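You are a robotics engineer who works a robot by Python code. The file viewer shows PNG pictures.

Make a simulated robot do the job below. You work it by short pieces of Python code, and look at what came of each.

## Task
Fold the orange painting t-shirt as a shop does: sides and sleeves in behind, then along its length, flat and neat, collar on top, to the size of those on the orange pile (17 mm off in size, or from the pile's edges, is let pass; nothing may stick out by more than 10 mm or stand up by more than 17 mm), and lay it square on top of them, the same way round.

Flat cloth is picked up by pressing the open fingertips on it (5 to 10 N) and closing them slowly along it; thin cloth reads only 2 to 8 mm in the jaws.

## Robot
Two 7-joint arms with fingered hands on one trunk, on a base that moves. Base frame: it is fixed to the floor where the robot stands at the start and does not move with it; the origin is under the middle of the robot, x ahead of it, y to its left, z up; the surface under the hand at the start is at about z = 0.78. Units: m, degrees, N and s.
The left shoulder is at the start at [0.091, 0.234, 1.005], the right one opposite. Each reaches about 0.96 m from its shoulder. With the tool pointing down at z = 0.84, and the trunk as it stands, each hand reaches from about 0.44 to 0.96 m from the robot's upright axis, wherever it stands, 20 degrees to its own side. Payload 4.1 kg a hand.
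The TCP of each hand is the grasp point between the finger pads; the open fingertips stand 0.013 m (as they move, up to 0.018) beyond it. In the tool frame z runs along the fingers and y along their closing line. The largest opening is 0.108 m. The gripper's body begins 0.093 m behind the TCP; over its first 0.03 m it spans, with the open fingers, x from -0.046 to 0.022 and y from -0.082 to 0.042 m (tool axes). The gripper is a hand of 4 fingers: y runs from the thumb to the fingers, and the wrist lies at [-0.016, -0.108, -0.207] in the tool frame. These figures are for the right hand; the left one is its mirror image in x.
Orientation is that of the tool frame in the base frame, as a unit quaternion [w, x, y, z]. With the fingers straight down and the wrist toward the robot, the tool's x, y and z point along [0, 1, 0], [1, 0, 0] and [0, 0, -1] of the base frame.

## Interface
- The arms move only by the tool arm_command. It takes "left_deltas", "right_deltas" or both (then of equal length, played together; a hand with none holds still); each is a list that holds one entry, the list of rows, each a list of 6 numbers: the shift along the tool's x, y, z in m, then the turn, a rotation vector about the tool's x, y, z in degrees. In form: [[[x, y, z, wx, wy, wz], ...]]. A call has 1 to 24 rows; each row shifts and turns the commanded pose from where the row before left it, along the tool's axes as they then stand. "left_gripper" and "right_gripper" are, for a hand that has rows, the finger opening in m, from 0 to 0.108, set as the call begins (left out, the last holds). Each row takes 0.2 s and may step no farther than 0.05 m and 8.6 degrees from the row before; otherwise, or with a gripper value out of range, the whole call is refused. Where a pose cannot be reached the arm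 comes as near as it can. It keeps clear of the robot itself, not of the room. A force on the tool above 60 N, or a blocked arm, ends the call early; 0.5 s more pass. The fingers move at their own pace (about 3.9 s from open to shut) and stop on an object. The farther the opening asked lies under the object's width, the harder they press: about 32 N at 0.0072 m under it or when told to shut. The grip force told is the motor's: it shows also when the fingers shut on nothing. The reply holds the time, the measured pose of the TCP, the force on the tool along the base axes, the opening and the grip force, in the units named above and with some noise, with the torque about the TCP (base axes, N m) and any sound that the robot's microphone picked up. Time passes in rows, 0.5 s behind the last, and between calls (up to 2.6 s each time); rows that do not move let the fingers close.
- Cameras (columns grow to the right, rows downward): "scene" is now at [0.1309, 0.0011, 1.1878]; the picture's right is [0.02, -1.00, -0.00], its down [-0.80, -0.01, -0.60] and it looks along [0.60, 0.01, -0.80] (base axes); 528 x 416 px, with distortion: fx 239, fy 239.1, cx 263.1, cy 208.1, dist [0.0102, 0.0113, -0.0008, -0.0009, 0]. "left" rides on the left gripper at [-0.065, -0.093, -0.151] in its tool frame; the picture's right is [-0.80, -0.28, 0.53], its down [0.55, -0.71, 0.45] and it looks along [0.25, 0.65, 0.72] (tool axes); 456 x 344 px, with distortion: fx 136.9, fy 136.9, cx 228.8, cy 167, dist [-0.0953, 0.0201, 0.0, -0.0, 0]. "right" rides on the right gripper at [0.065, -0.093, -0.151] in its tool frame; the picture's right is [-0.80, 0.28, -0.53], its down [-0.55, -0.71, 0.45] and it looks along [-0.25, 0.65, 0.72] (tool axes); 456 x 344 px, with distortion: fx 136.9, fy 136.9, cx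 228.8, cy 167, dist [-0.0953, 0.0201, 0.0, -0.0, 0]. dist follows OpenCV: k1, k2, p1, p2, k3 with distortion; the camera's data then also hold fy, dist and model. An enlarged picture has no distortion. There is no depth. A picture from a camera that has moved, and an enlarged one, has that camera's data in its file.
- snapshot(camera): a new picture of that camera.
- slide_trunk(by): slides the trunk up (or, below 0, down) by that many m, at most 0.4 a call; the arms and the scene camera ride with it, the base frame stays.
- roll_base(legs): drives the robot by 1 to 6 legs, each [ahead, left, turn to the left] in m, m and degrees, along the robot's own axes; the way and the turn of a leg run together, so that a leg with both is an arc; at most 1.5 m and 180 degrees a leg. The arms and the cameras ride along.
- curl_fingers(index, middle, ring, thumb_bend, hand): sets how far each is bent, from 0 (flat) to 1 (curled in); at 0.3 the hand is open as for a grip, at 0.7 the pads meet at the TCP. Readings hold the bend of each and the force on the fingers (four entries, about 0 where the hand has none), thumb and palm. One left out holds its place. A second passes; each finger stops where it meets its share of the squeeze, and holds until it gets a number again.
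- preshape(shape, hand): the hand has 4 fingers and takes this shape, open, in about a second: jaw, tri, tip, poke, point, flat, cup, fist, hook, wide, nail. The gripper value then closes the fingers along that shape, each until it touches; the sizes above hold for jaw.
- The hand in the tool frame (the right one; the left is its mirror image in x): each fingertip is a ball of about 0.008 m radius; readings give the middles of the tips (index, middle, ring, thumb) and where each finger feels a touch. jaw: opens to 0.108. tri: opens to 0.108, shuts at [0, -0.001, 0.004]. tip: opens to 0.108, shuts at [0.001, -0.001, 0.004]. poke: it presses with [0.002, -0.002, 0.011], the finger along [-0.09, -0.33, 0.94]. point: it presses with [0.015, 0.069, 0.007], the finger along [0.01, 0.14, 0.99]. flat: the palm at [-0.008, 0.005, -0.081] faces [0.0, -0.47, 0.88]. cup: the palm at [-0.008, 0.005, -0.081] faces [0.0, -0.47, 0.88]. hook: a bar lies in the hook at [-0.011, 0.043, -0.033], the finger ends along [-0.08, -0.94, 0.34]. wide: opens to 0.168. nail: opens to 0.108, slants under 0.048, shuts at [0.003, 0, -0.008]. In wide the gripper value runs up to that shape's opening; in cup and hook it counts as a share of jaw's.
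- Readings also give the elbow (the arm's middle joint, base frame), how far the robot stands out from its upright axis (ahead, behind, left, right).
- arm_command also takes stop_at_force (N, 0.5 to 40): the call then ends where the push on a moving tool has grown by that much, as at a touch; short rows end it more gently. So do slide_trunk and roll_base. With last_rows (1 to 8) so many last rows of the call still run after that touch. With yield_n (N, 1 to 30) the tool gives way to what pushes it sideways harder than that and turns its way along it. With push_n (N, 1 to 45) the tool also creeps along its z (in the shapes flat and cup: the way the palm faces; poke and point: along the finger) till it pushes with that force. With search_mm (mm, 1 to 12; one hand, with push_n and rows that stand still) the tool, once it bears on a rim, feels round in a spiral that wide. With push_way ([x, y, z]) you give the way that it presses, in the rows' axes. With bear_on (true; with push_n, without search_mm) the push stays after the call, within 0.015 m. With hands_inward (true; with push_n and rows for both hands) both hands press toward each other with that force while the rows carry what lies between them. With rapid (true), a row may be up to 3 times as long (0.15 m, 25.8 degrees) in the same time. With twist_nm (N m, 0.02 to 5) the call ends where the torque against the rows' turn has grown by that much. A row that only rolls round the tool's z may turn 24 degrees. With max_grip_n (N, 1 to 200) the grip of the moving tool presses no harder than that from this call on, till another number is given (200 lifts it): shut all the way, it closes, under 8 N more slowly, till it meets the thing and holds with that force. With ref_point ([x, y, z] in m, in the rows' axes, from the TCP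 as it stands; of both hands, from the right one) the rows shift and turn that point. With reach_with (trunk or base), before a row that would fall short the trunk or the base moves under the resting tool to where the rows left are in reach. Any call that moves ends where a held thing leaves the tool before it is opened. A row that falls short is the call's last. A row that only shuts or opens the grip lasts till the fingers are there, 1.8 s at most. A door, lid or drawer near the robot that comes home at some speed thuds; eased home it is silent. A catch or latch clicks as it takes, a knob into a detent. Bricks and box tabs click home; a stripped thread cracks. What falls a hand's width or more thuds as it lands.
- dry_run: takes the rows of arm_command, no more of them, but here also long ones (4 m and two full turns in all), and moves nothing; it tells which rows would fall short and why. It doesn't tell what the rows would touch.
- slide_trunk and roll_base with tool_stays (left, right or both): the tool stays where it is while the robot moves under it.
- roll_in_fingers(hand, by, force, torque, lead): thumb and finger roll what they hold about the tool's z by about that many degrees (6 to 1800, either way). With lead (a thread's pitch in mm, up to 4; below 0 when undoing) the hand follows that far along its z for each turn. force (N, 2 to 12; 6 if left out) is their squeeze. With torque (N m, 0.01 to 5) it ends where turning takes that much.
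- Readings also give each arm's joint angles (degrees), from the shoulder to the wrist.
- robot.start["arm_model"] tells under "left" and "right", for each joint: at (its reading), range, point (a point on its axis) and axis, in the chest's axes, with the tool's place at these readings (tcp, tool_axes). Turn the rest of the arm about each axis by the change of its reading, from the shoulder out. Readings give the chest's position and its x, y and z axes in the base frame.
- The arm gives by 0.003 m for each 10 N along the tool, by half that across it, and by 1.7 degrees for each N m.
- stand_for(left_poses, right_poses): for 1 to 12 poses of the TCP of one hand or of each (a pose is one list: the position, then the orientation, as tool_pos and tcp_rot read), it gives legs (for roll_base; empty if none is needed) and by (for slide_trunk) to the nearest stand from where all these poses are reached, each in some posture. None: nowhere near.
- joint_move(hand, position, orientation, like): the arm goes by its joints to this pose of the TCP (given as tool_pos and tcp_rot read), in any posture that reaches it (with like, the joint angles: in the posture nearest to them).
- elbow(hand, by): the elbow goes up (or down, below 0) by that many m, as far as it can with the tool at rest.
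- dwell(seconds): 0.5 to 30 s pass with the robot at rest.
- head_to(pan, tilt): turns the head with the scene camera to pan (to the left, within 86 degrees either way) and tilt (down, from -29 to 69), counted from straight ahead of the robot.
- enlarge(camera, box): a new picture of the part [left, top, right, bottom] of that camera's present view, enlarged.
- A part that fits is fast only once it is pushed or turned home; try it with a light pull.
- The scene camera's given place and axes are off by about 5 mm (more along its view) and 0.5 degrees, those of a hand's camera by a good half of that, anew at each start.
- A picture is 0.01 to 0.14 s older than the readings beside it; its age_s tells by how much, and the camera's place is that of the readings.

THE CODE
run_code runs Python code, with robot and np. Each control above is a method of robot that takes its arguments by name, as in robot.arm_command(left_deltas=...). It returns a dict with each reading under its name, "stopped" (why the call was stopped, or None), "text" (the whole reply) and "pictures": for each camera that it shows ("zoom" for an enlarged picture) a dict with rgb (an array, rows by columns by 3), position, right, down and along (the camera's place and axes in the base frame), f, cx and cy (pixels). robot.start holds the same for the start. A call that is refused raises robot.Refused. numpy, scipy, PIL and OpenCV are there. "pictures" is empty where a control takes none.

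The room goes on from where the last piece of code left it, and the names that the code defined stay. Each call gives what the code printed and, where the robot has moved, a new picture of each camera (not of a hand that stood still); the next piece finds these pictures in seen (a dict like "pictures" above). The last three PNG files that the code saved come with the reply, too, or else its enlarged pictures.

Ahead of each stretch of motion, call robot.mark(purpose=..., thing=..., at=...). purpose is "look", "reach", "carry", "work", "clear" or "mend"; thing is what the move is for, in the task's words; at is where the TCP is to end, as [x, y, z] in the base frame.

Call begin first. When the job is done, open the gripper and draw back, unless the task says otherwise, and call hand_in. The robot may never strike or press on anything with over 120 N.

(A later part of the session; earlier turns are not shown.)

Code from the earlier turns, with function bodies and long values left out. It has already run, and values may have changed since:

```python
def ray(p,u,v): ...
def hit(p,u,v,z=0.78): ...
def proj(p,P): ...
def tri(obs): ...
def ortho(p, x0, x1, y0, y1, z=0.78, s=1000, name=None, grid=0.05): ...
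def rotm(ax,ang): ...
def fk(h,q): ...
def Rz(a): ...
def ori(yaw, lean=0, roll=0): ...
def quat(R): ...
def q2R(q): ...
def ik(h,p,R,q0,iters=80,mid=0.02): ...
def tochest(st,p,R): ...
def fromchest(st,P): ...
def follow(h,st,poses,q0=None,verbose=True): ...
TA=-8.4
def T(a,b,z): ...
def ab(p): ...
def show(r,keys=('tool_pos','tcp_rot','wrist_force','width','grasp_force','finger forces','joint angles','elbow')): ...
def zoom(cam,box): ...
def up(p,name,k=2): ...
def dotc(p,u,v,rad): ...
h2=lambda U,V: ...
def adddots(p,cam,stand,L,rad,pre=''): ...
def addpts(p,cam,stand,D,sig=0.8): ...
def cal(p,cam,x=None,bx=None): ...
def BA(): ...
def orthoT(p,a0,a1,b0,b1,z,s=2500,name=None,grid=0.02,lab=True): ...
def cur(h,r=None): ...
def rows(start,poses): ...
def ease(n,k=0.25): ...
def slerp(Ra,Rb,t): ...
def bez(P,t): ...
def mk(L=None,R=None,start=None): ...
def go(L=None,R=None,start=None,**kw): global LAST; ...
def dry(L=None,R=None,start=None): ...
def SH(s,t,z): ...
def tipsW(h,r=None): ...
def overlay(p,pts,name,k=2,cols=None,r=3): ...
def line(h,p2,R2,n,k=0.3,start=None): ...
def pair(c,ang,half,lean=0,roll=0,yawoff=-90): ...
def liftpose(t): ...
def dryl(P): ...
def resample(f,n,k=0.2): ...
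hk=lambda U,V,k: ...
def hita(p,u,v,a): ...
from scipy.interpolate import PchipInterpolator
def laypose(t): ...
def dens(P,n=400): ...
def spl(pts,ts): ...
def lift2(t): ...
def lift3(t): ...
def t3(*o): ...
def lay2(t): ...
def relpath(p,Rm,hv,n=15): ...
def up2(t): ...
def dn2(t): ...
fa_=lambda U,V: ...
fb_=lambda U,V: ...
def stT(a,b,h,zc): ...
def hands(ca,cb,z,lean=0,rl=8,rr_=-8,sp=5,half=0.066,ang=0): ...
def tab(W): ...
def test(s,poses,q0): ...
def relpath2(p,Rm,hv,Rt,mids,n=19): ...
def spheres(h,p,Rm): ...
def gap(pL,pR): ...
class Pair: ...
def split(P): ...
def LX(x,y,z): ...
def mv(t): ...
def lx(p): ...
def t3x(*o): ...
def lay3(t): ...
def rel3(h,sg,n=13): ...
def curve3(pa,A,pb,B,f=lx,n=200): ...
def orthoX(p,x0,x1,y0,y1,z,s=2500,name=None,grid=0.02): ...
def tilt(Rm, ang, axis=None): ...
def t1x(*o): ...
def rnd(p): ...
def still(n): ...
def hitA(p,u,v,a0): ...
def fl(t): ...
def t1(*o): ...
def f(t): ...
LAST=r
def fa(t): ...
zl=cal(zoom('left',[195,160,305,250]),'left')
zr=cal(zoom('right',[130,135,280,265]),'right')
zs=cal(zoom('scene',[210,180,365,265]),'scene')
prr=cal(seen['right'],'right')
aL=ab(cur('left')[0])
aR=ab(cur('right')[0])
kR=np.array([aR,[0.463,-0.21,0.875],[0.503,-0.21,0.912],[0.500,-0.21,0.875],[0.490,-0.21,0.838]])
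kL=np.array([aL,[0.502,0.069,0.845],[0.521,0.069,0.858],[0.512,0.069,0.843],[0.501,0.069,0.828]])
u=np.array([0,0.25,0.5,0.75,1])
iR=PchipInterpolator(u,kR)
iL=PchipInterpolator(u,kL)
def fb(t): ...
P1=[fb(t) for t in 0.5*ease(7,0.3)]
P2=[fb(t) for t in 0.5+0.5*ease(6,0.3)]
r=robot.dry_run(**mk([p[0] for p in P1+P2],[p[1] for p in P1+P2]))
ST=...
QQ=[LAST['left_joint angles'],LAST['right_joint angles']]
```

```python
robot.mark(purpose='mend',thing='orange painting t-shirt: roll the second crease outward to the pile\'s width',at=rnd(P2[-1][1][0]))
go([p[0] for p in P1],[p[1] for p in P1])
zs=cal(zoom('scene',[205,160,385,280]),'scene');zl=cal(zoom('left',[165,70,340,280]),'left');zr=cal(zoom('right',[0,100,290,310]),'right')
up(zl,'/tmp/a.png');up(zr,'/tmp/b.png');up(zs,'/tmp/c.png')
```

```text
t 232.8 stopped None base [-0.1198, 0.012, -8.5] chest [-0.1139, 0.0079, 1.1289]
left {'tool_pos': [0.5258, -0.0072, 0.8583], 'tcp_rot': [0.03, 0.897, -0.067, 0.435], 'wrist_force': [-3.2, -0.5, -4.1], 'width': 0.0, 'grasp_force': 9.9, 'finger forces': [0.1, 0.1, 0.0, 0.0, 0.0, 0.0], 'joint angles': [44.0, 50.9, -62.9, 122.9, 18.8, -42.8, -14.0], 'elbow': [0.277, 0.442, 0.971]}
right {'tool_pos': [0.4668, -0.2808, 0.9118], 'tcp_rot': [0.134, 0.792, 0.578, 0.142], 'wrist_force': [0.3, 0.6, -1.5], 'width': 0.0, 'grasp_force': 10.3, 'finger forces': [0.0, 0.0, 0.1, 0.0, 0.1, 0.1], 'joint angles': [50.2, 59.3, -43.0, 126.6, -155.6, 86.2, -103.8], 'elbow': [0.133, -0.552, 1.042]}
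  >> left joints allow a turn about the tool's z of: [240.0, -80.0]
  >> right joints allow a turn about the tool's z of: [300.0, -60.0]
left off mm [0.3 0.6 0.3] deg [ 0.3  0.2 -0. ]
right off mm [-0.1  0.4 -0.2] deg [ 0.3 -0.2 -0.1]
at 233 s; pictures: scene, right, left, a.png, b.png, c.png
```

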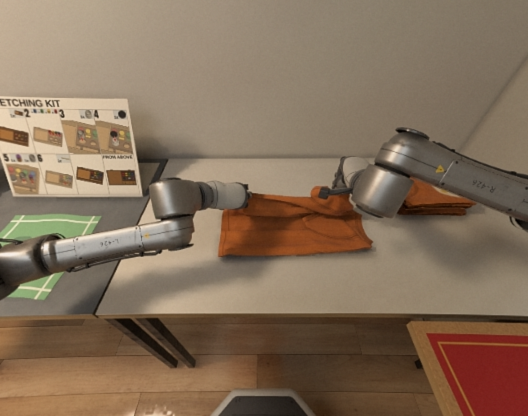

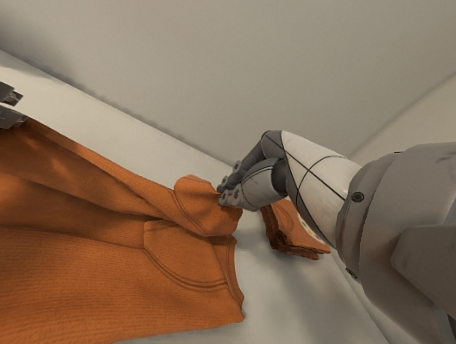

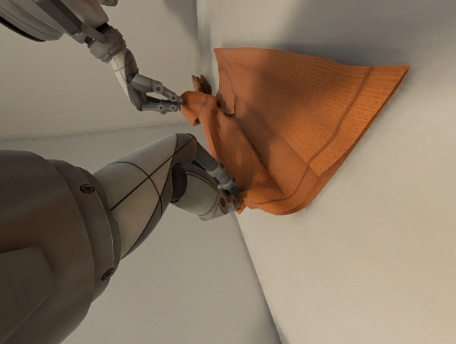

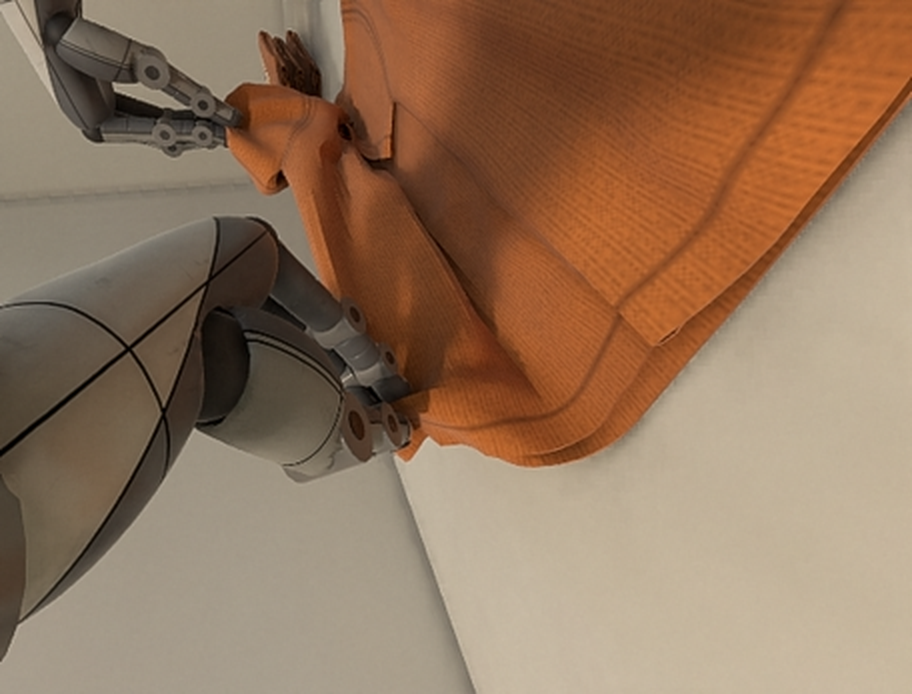

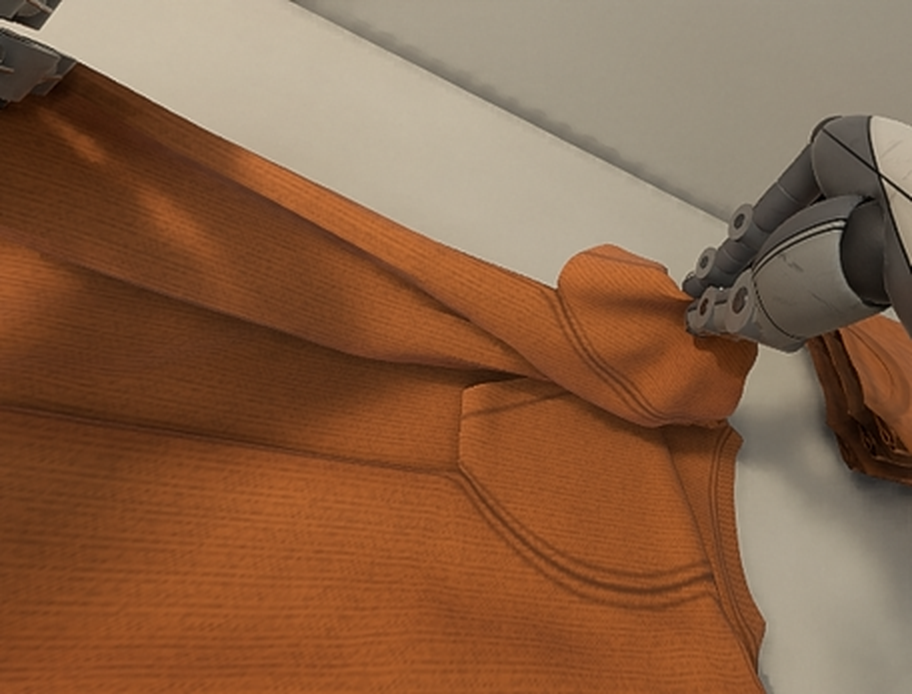

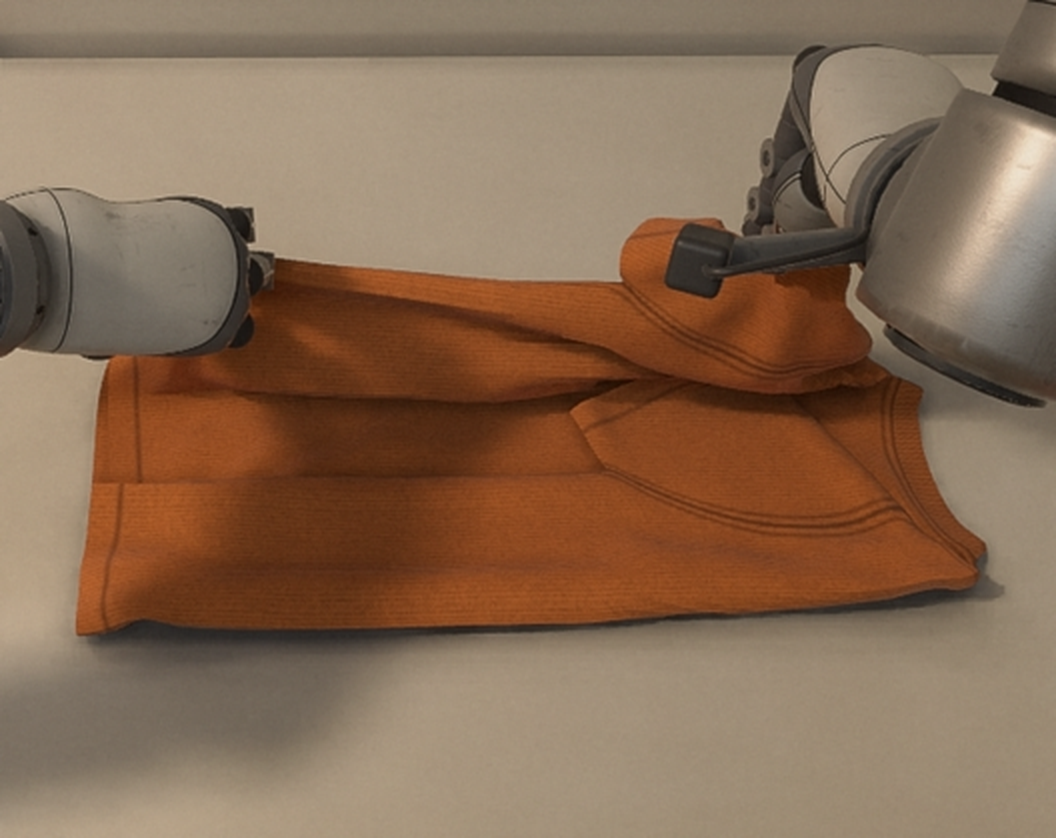

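```python
aL=ab(cur('left')[0]);aR=ab(cur('right')[0])
ts=ease(6,0.3)
L=[(T(*bez([aL,[0.512,0.069,0.855],[0.508,0.069,0.842]],t)),ori(TA-90,0,-52-10*t)) for t in ts]
R=[(T(*bez([aR,[0.482,-0.21,0.895],[0.480,-0.21,0.846]],t)),ori(TA-10,-22-2*t,-4)) for t in ts]
r=robot.dry_run(**mk(L,R));print(r['text'])
if 'every row is in reach' in r['text']:
    go(L,R)
    zs=cal(zoom('scene',[205,160,385,280]),'scene');zl=cal(zoom('left',[165,70,340,280]),'left');zr=cal(zoom('right',[0,100,290,310]),'right')
    up(zl,'/tmp/a.png');up(zr,'/tmp/b.png');orthoT(zs,0.34,0.60,-0.33,0.15,0.792,s=2150,name='/tmp/c.png')
```

```text
every row is in reach
left fingertips at the last pose, as now bent (base frame): [[0.512, -0.011, 0.831], [0.521, -0.013, 0.848], [0.525, -0.008, 0.866], [0.517, 0.003, 0.839]]
right fingertips at the last pose, as now bent (base frame): [[0.45, -0.271, 0.844], [0.444, -0.289, 0.843], [0.436, -0.305, 0.844], [0.437, -0.275, 0.838]]
t 234.8 stopped None base [-0.1198, 0.0121, -8.5] chest [-0.1141, 0.008, 1.127]
left {'tool_pos': [0.5127, -0.0061, 0.8419], 'tcp_rot': [0.039, 0.853, -0.064, 0.517], 'wrist_force': [-2.1, 1.1, -5.7], 'width': 0.0, 'grasp_force': 9.8, 'finger forces': [0.0, 0.1, 0.1, 0.0, 0.0, 0.1], 'joint angles': [33.3, 46.9, -59.9, 121.9, 0.1, -38.9, -15.6], 'elbow': [0.234, 0.442, 0.912]}
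right {'tool_pos': [0.4432, -0.2791, 0.846], 'tcp_rot': [0.151, 0.788, 0.579, 0.148], 'wrist_force': [-0.3, 1.1, -1.5], 'width': 0.0, 'grasp_force': 9.9, 'finger forces': [0.0, 0.1, 0.0, 0.0, 0.0, 0.0], 'joint angles': [69.4, 63.2, -80.4, 129.5, -164.2, 82.3, -76.4], 'elbow': [0.166, -0.545, 1.124]}
  >> left joints allow a turn about the tool's z of: [230.0, -70.0]
  >> right joints allow a turn about the tool's z of: [340.0, 0.0]
left off mm [ 0.1 -0.1 -0.1] deg [-0.1 -0.4 -0.2]
right off mm [-1.  -1.2  0. ] deg [-0.3 -0.   0.1]
at 235 s; pictures: scene, right, left, a.png, b.png, c.png
```

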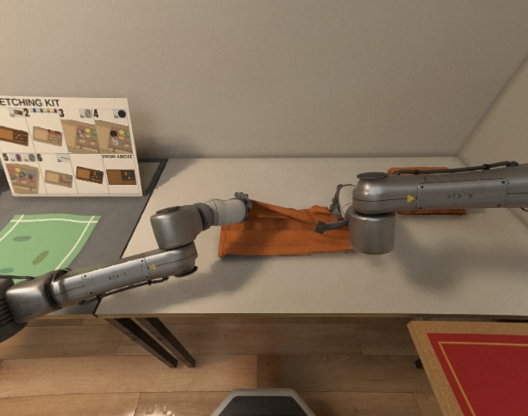

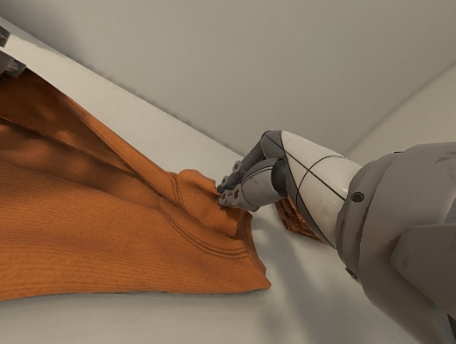

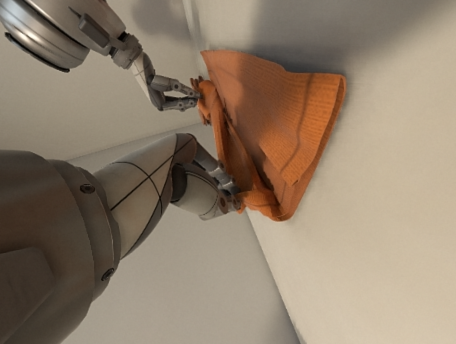

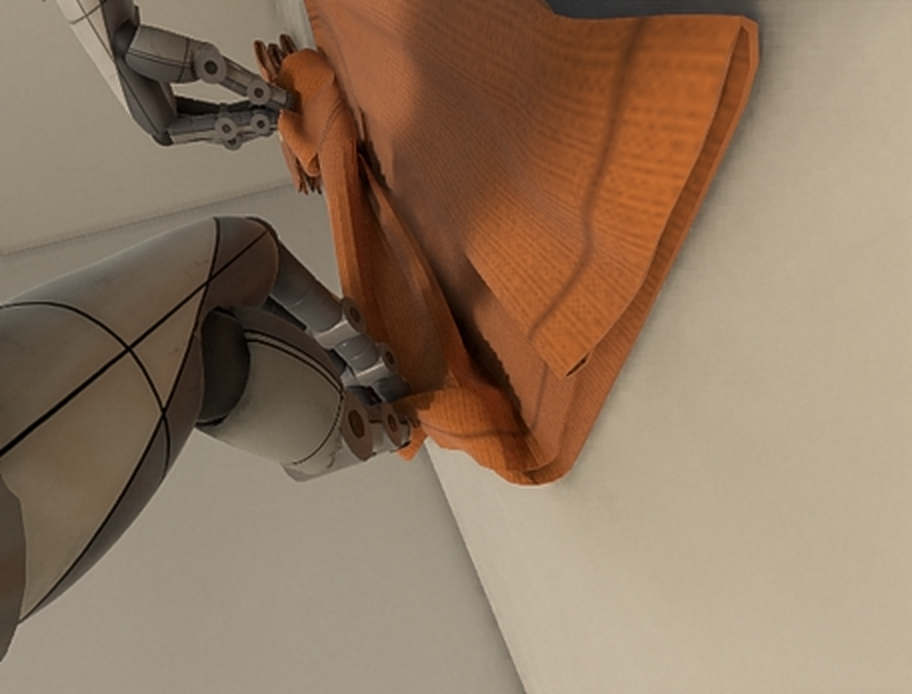

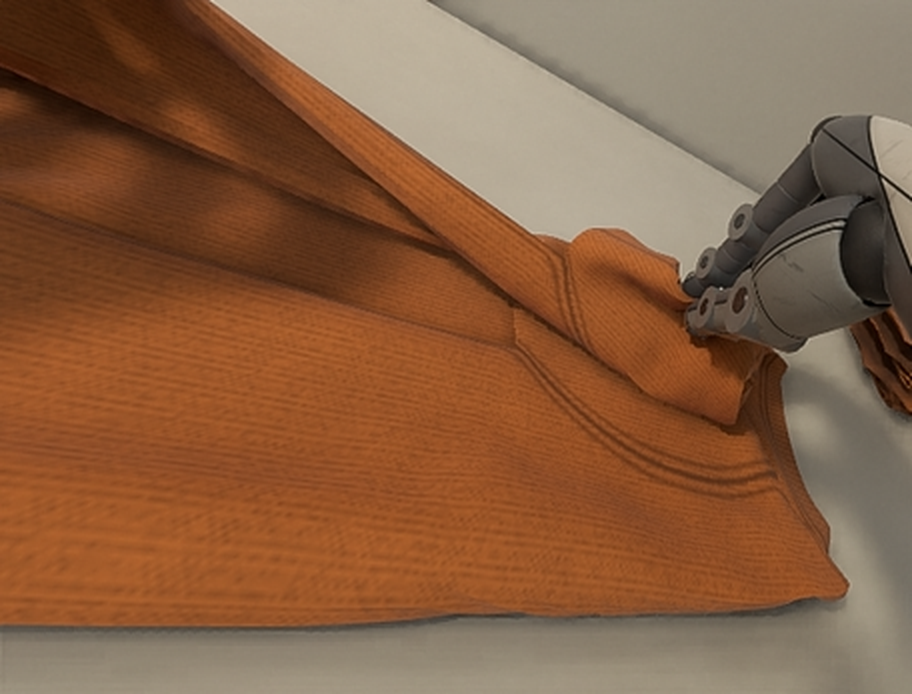

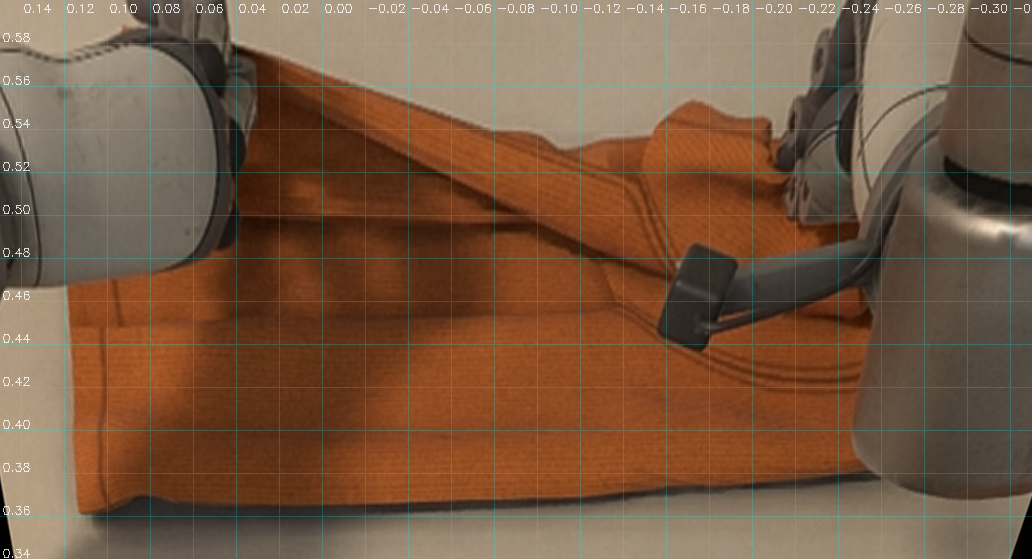

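```python
pR,RR=cur('right');aR=ab(pR)
ts=ease(6,0.3)
R=[(pR,RR)]*3+[(T(*bez([aR,aR+[-0.012,0,0.05],aR+[-0.03,0,0.095]],t)),slerp(RR,ori(TA-10,-5,-4),t)) for t in ts]
r=robot.dry_run(**mk(None,R));print(r['text'])
if 'every row is in reach' in r['text']:
    robot.mark(purpose='clear',thing='orange painting t-shirt: let the sleeve fall onto the back',at=rnd(R[-1][0]))
    go(None,R,right_gripper=0.03)
    zs=cal(zoom('scene',[205,160,385,280]),'scene');zl=cal(zoom('left',[165,40,360,260]),'left');zr=cal(zoom('right',[0,100,290,320]),'right')
    up(zl,'/tmp/a.png');up(zr,'/tmp/b.png');up(zs,'/tmp/c.png')
```

```text
every row is in reach
right fingertips at the last pose, as now bent (base frame): [[0.419, -0.267, 0.938], [0.414, -0.285, 0.937], [0.406, -0.3, 0.939], [0.406, -0.27, 0.935]]
t 238.0 stopped None base [-0.1198, 0.012, -8.5] chest [-0.114, 0.0078, 1.1271]
left {'tool_pos': [0.5129, -0.0061, 0.8418], 'tcp_rot': [0.038, 0.853, -0.063, 0.517], 'wrist_force': [-2.6, 0.3, -6.1], 'width': 0.0, 'grasp_force': 10.1, 'finger forces': [0.0, 0.0, 0.0, 0.0, 0.0, 0.1], 'joint angles': [33.3, 46.9, -59.9, 121.9, 0.1, -38.9, -15.7], 'elbow': [0.234, 0.442, 0.912]}
right {'tool_pos': [0.4145, -0.2748, 0.9418], 'tcp_rot': [0.013, 0.809, 0.585, 0.052], 'wrist_force': [-0.8, -0.1, -0.4], 'width': 0.0296, 'grasp_force': 0.1, 'finger forces': [0.0, 0.0, 0.1, 0.1, 0.1, 0.0], 'joint angles': [82.0, 71.5, -73.3, 124.0, -123.9, 76.1, -92.1], 'elbow': [0.14, -0.557, 1.208]}
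  >> right joints allow a turn about the tool's z of: [300.0, -50.0]
right off mm [ 1.  -0.1  0.8] deg [ 0.1  0.3 -0. ]
at 238 s; pictures: scene, right, a.png, b.png, c.png
```

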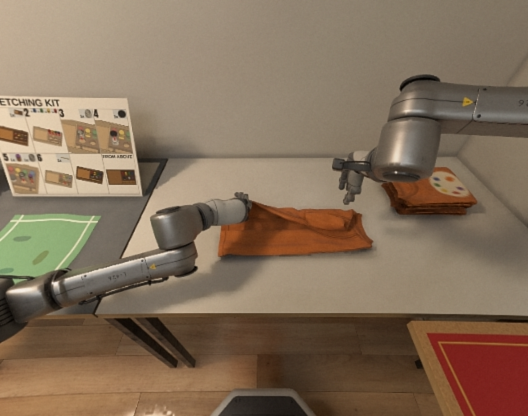

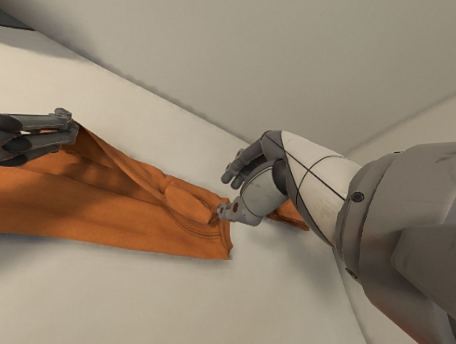

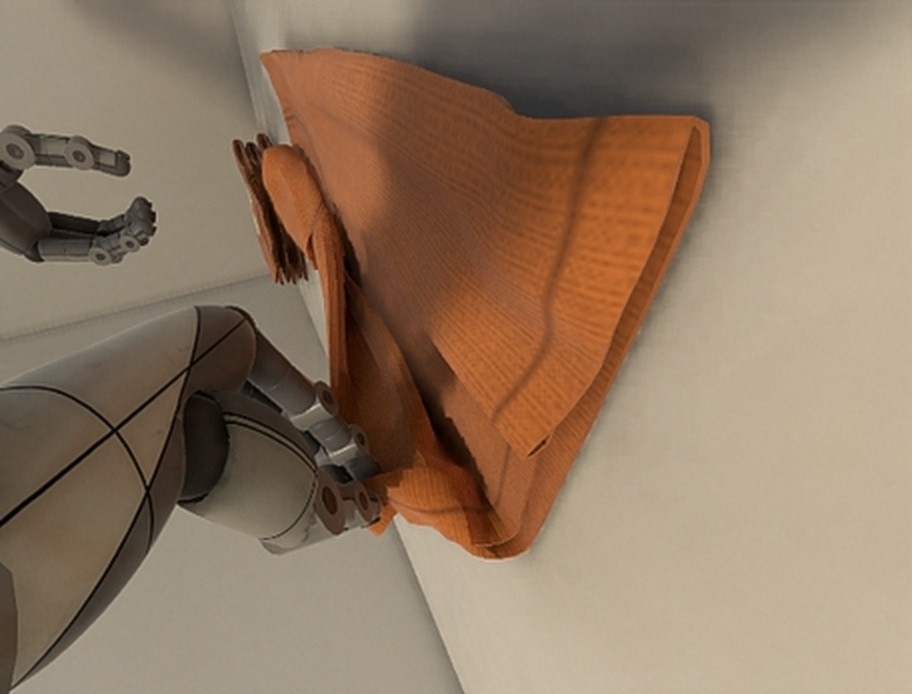

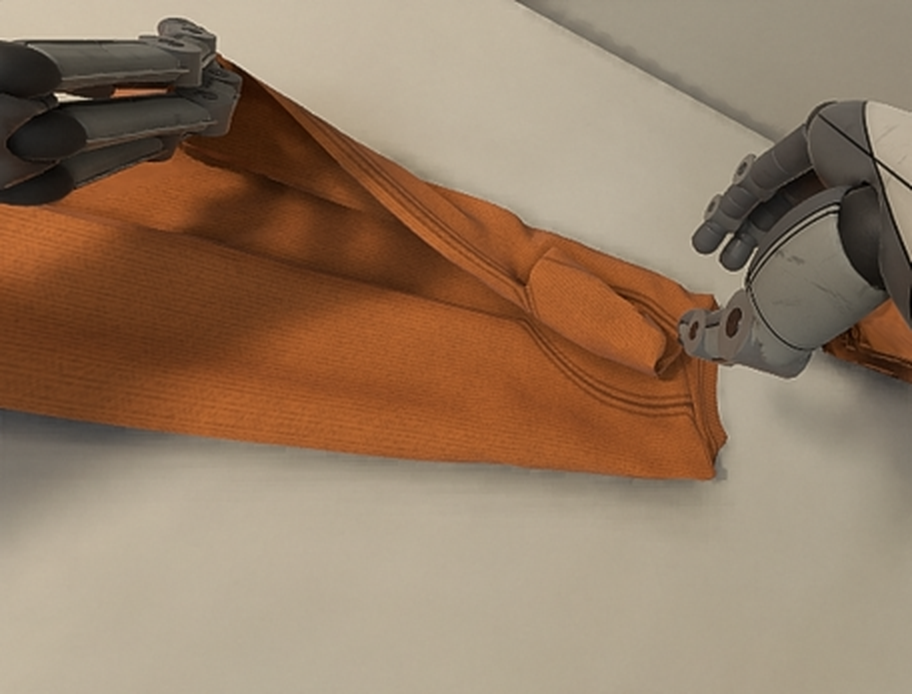

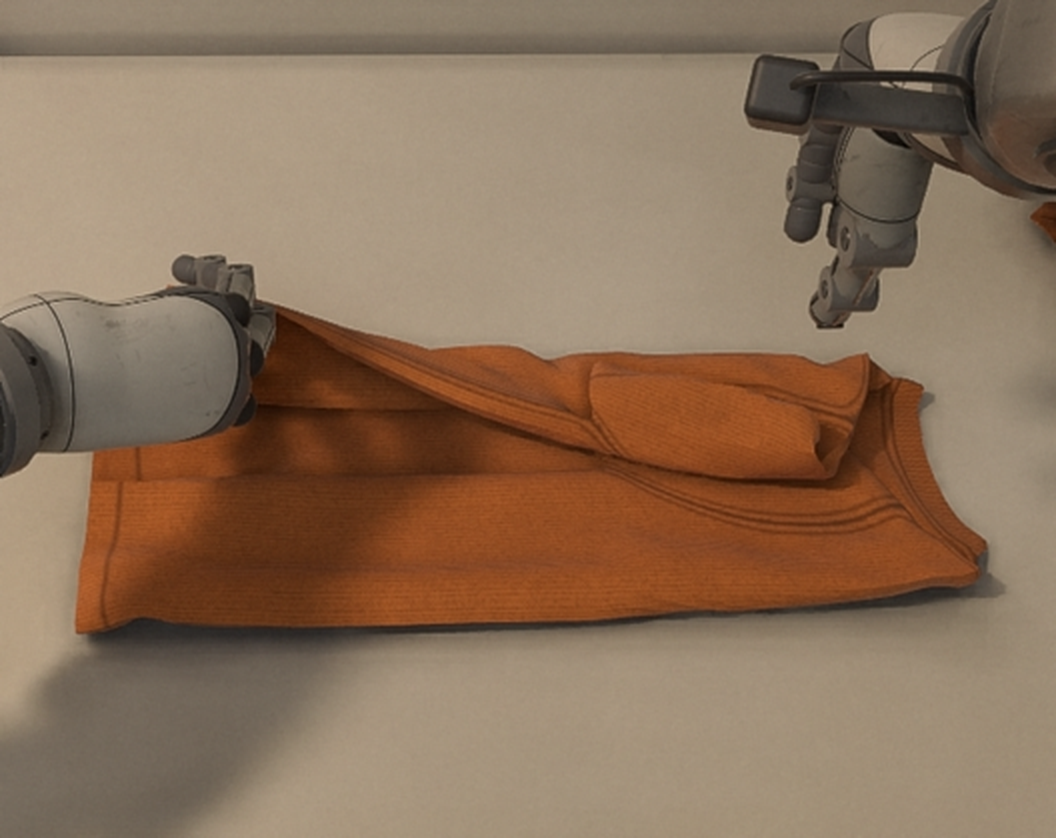

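```python
zs=cal(zoom('scene',[295,198,375,258]),'scene');zr=cal(zoom('right',[145,160,245,265]),'right');zl=cal(zoom('left',[180,70,250,160]),'left')
up(zl,'/tmp/a.png');up(zr,'/tmp/b.png');up(zs,'/tmp/c.png')
```

```text
at 238 s; pictures: a.png, b.png, c.png
```

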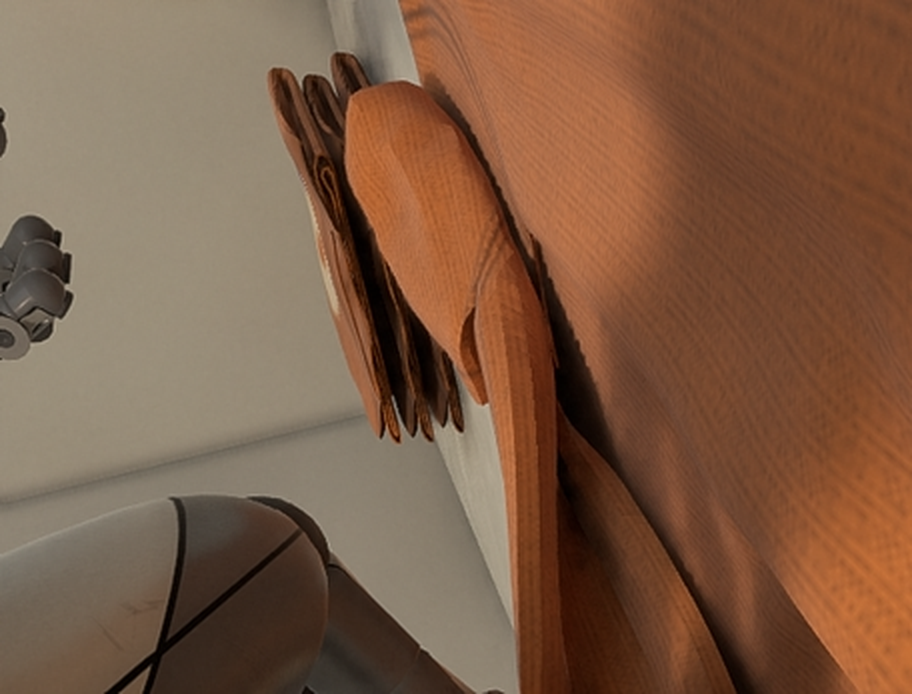

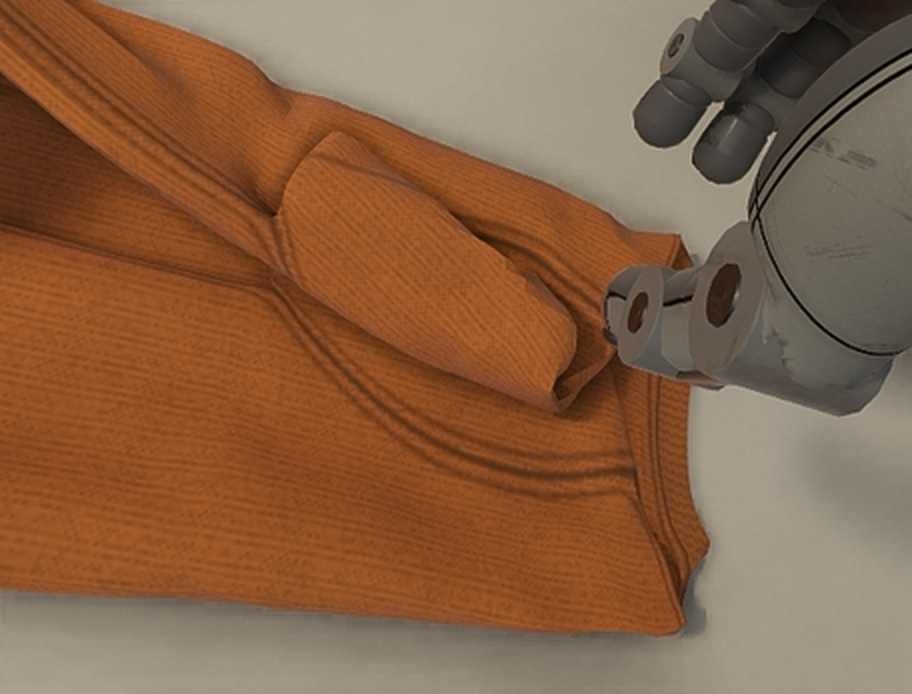

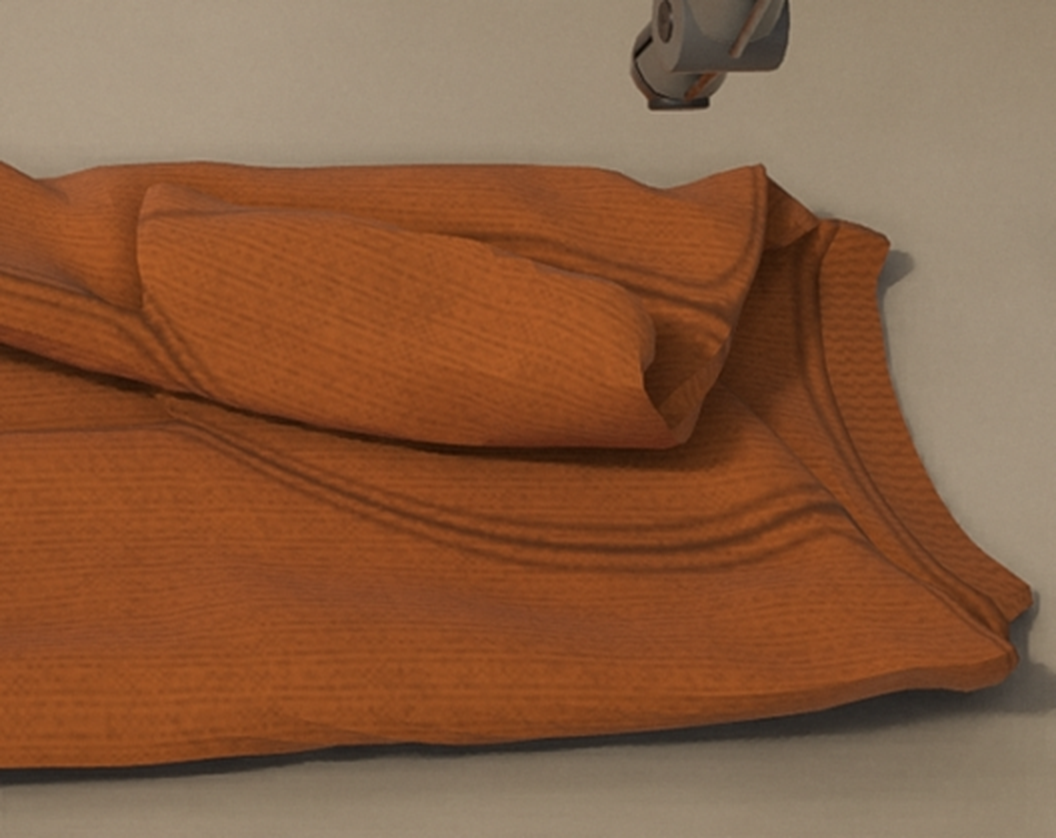

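```python
for n,o in [('cuff low',((zs,155,184),(zr,335,132))),('armpit',((zs,143,303),(zr,277,217))),('roll near corner',((zs,680,446),(zr,563,413))),('roll top corner',((zs,642,385),(zr,552,392))),
            ('roll far corner',((zs,640,300),(zr,573,318))),('shoulder',((zs,762,165),(zr,681,235))),('B armpit',((zs,180,425),(zr,265,287))),('B shoulder',((zs,1017,660),(zr,684,628))),('B collar',((zs,1031,590),(zr,709,543))),('far edge kink',((zs,480,240),(zr,490,245))),('armhole pt',((zs,440,233),(zr,450,212)))]:
    print(n,t3(*o))
orthoT(zs,0.36,0.58,-0.33,-0.10,0.797,s=4000,name='/tmp/c.png');orthoT(zr,0.36,0.58,-0.33,-0.10,0.797,s=4000,name='/tmp/b.png')
```

```text
cuff low (array([ 0.5171, -0.1387,  0.8051]), array([0.2, 0.2]))
armpit (array([ 0.4812, -0.1326,  0.804 ]), array([0.5, 0.5]))
roll near corner (array([ 0.4486, -0.2469,  0.795 ]), array([0.7, 0.7]))
roll top corner (array([ 0.4465, -0.2328,  0.8185]), array([0.9, 0.9]))
roll far corner (array([ 0.475 , -0.2387,  0.8128]), array([0.4, 0.4]))
shoulder (array([ 0.5331, -0.2859,  0.795 ]), array([0.9, 0.9]))
B armpit (array([ 0.4655, -0.14  ,  0.7819]), array([1.5, 1.5]))
B shoulder (array([ 0.3931, -0.3028,  0.7952]), array([0.6, 0.6]))
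B collar (array([ 0.4231, -0.3205,  0.778 ]), array([0.6, 0.6]))
far edge kink (array([ 0.4874, -0.2028,  0.8194]), array([2.3, 2.3]))
armhole pt (array([ 0.4907, -0.1899,  0.8211]), array([7., 7.]))
at 238 s; pictures: c.png, b.png
```

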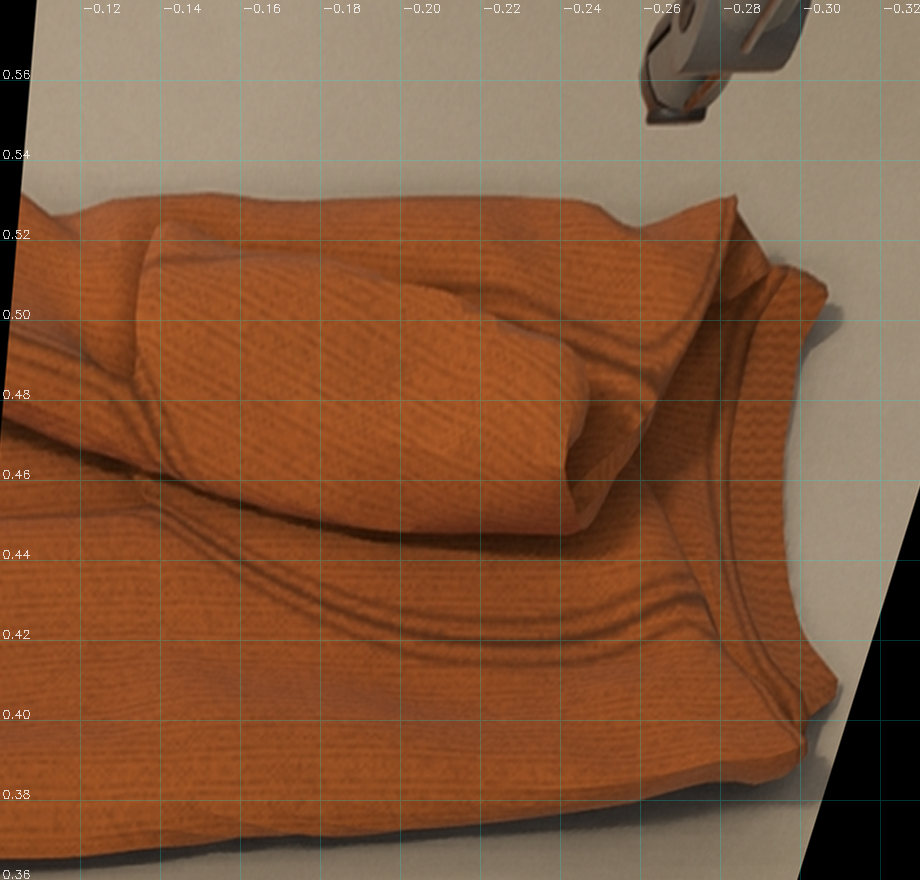

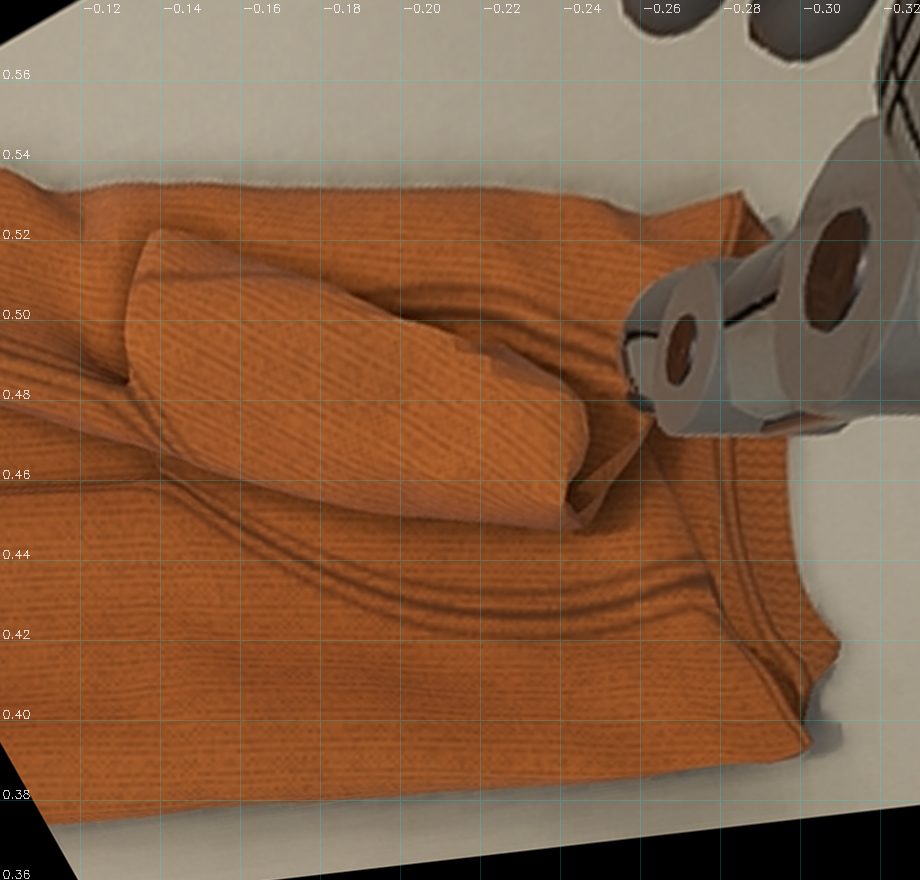

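```python
pR,RR=cur('right');aR=ab(pR);Rb=ori(TA-10,0,-4)
R=[(T(*bez([aR,[0.535,-0.198,0.90],[0.533,-0.198,0.8155]],t)),slerp(RR,Rb,t)) for t in ease(8,0.3)]
R+=[(T(0.533+(0.425-0.533)*t,-0.198-0.004*t,0.8155-0.001*t),Rb) for t in ease(10,0.2)]
r=robot.dry_run(**mk(None,R));print(r['text'])
if 'every row is in reach' in r['text']:
    robot.mark(purpose='work',thing='orange painting t-shirt: brush the second sleeve flat',at=rnd(R[-1][0]))
    go(None,R,right_gripper=0.0)
    zs=cal(zoom('scene',[205,160,385,280]),'scene');zl=cal(zoom('left',[165,40,300,180]),'left');zr=cal(zoom('right',[100,120,290,290]),'right')
    up(zl,'/tmp/a.png');up(zr,'/tmp/b.png');up(zs,'/tmp/c.png')
```

```text
every row is in reach
right fingertips at the last pose, as now bent (base frame): [[0.415, -0.259, 0.81], [0.41, -0.278, 0.81], [0.404, -0.295, 0.812], [0.369, -0.255, 0.811]]
t 242.1 stopped None base [-0.1198, 0.012, -8.5] chest [-0.114, 0.0079, 1.1278]
left {'tool_pos': [0.5128, -0.0063, 0.8418], 'tcp_rot': [0.038, 0.853, -0.063, 0.517], 'wrist_force': [-2.3, 0.4, -6.6], 'width': 0.0, 'grasp_force': 9.4, 'finger forces': [0.1, 0.0, 0.0, 0.0, 0.1, 0.0], 'joint angles': [33.3, 46.8, -59.9, 121.8, 0.0, -38.9, -15.7], 'elbow': [0.234, 0.442, 0.912]}
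right {'tool_pos': [0.3917, -0.2617, 0.8146], 'tcp_rot': [-0.02, 0.81, 0.586, 0.028], 'wrist_force': [0.4, 0.2, -0.4], 'width': 0.0, 'grasp_force': 10.0, 'finger forces': [0.0, 0.0, 0.1, 0.1, 0.1, 0.0], 'joint angles': [70.7, 64.7, -78.9, 123.1, -136.3, 73.0, -85.2], 'elbow': [0.162, -0.549, 1.136]}
  >> right joints allow a turn about the tool's z of: [300.0, -50.0]
right off mm [0.8 0.2 0.1] deg [-0.1 -0.   0.2]
at 242 s; pictures: scene, right, a.png, b.png, c.png
```

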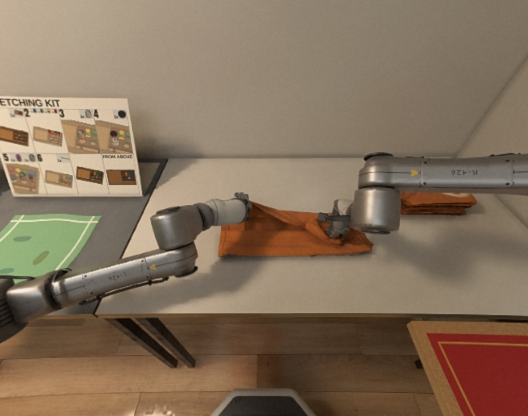

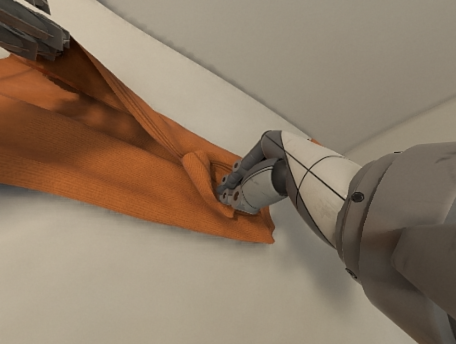

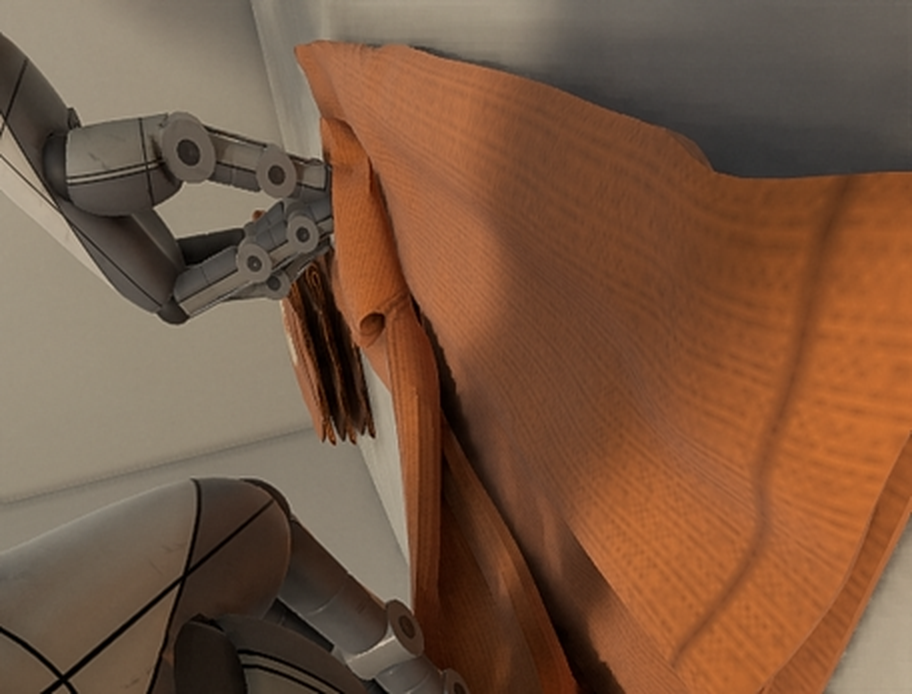

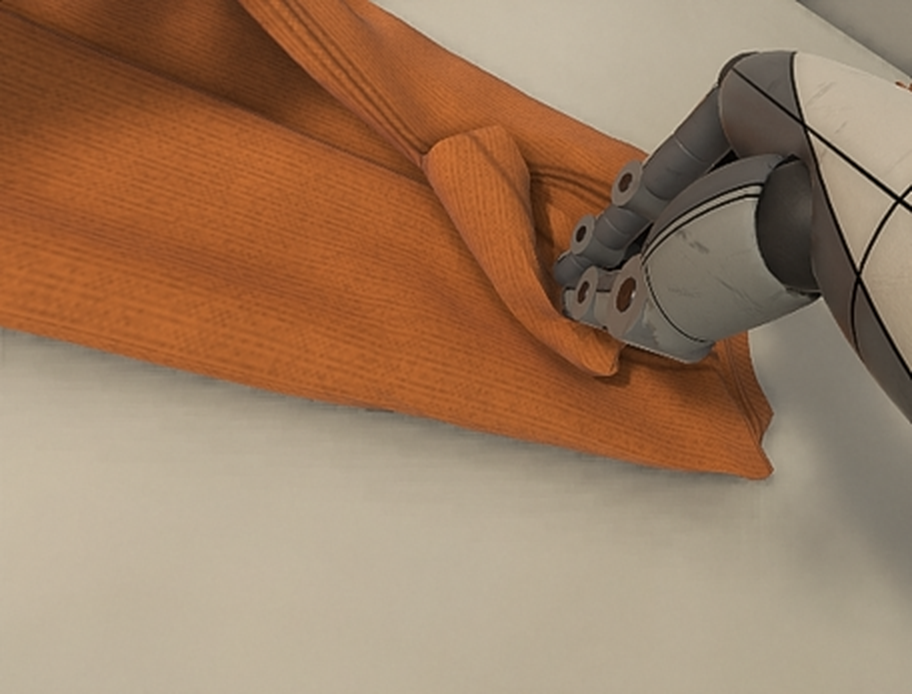

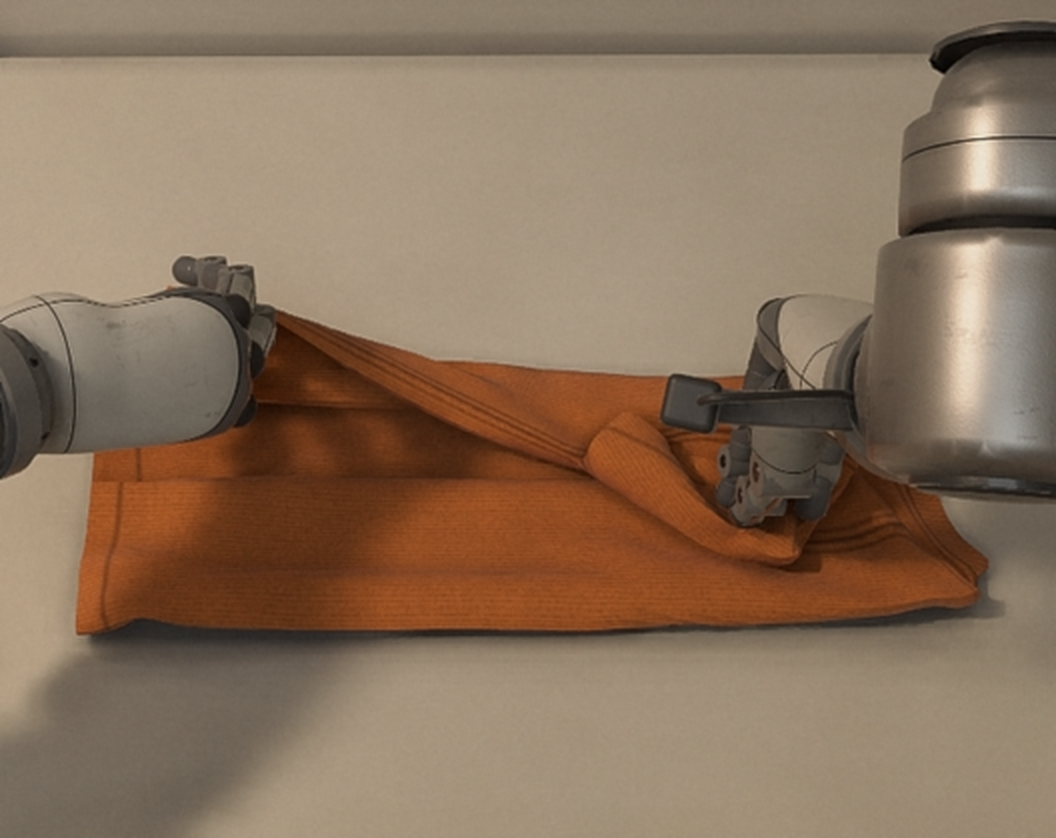

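```python
pR,RR=cur('right');aR=ab(pR)
R=[(T(*bez([aR,aR+[0.0,0,0.05],[0.47,-0.205,0.875]],t)),RR) for t in ease(5,0.3)]
robot.mark(purpose='mend',thing='orange painting t-shirt: unroll the second sleeve',at=rnd(R[-1][0]))
go(None,R)
zs=cal(zoom('scene',[285,195,385,265]),'scene');zl=cal(zoom('left',[180,60,260,170]),'left');zr=cal(zoom('right',[130,160,280,310]),'right')
up(zl,'/tmp/a.png');up(zr,'/tmp/b.png');up(zs,'/tmp/c.png')
```

```text
t 243.6 stopped None base [-0.1198, 0.012, -8.5] chest [-0.1139, 0.0078, 1.1278]
left {'tool_pos': [0.5127, -0.0064, 0.842], 'tcp_rot': [0.038, 0.853, -0.063, 0.517], 'wrist_force': [-1.9, -0.3, -6.7], 'width': 0.0, 'grasp_force': 9.8, 'finger forces': [0.0, 0.0, 0.1, 0.0, 0.1, 0.1], 'joint angles': [33.3, 46.8, -59.9, 121.9, 0.0, -38.9, -15.7], 'elbow': [0.234, 0.442, 0.912]}
right {'tool_pos': [0.4345, -0.2709, 0.8746], 'tcp_rot': [-0.021, 0.81, 0.586, 0.028], 'wrist_force': [-0.4, 0.5, 0.0], 'width': 0.0, 'grasp_force': 2.5, 'finger forces': [0.1, 0.0, 0.1, 0.0, 0.1, 0.0], 'joint angles': [76.5, 66.3, -76.0, 116.5, -126.3, 71.3, -94.0], 'elbow': [0.163, -0.547, 1.17]}
  >> right joints allow a turn about the tool's z of: [300.0, -50.0]
right off mm [-0.5  0.6 -0.4] deg [0.1 0.1 0. ]
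at 244 s; pictures: scene, right, a.png, b.png, c.png
```

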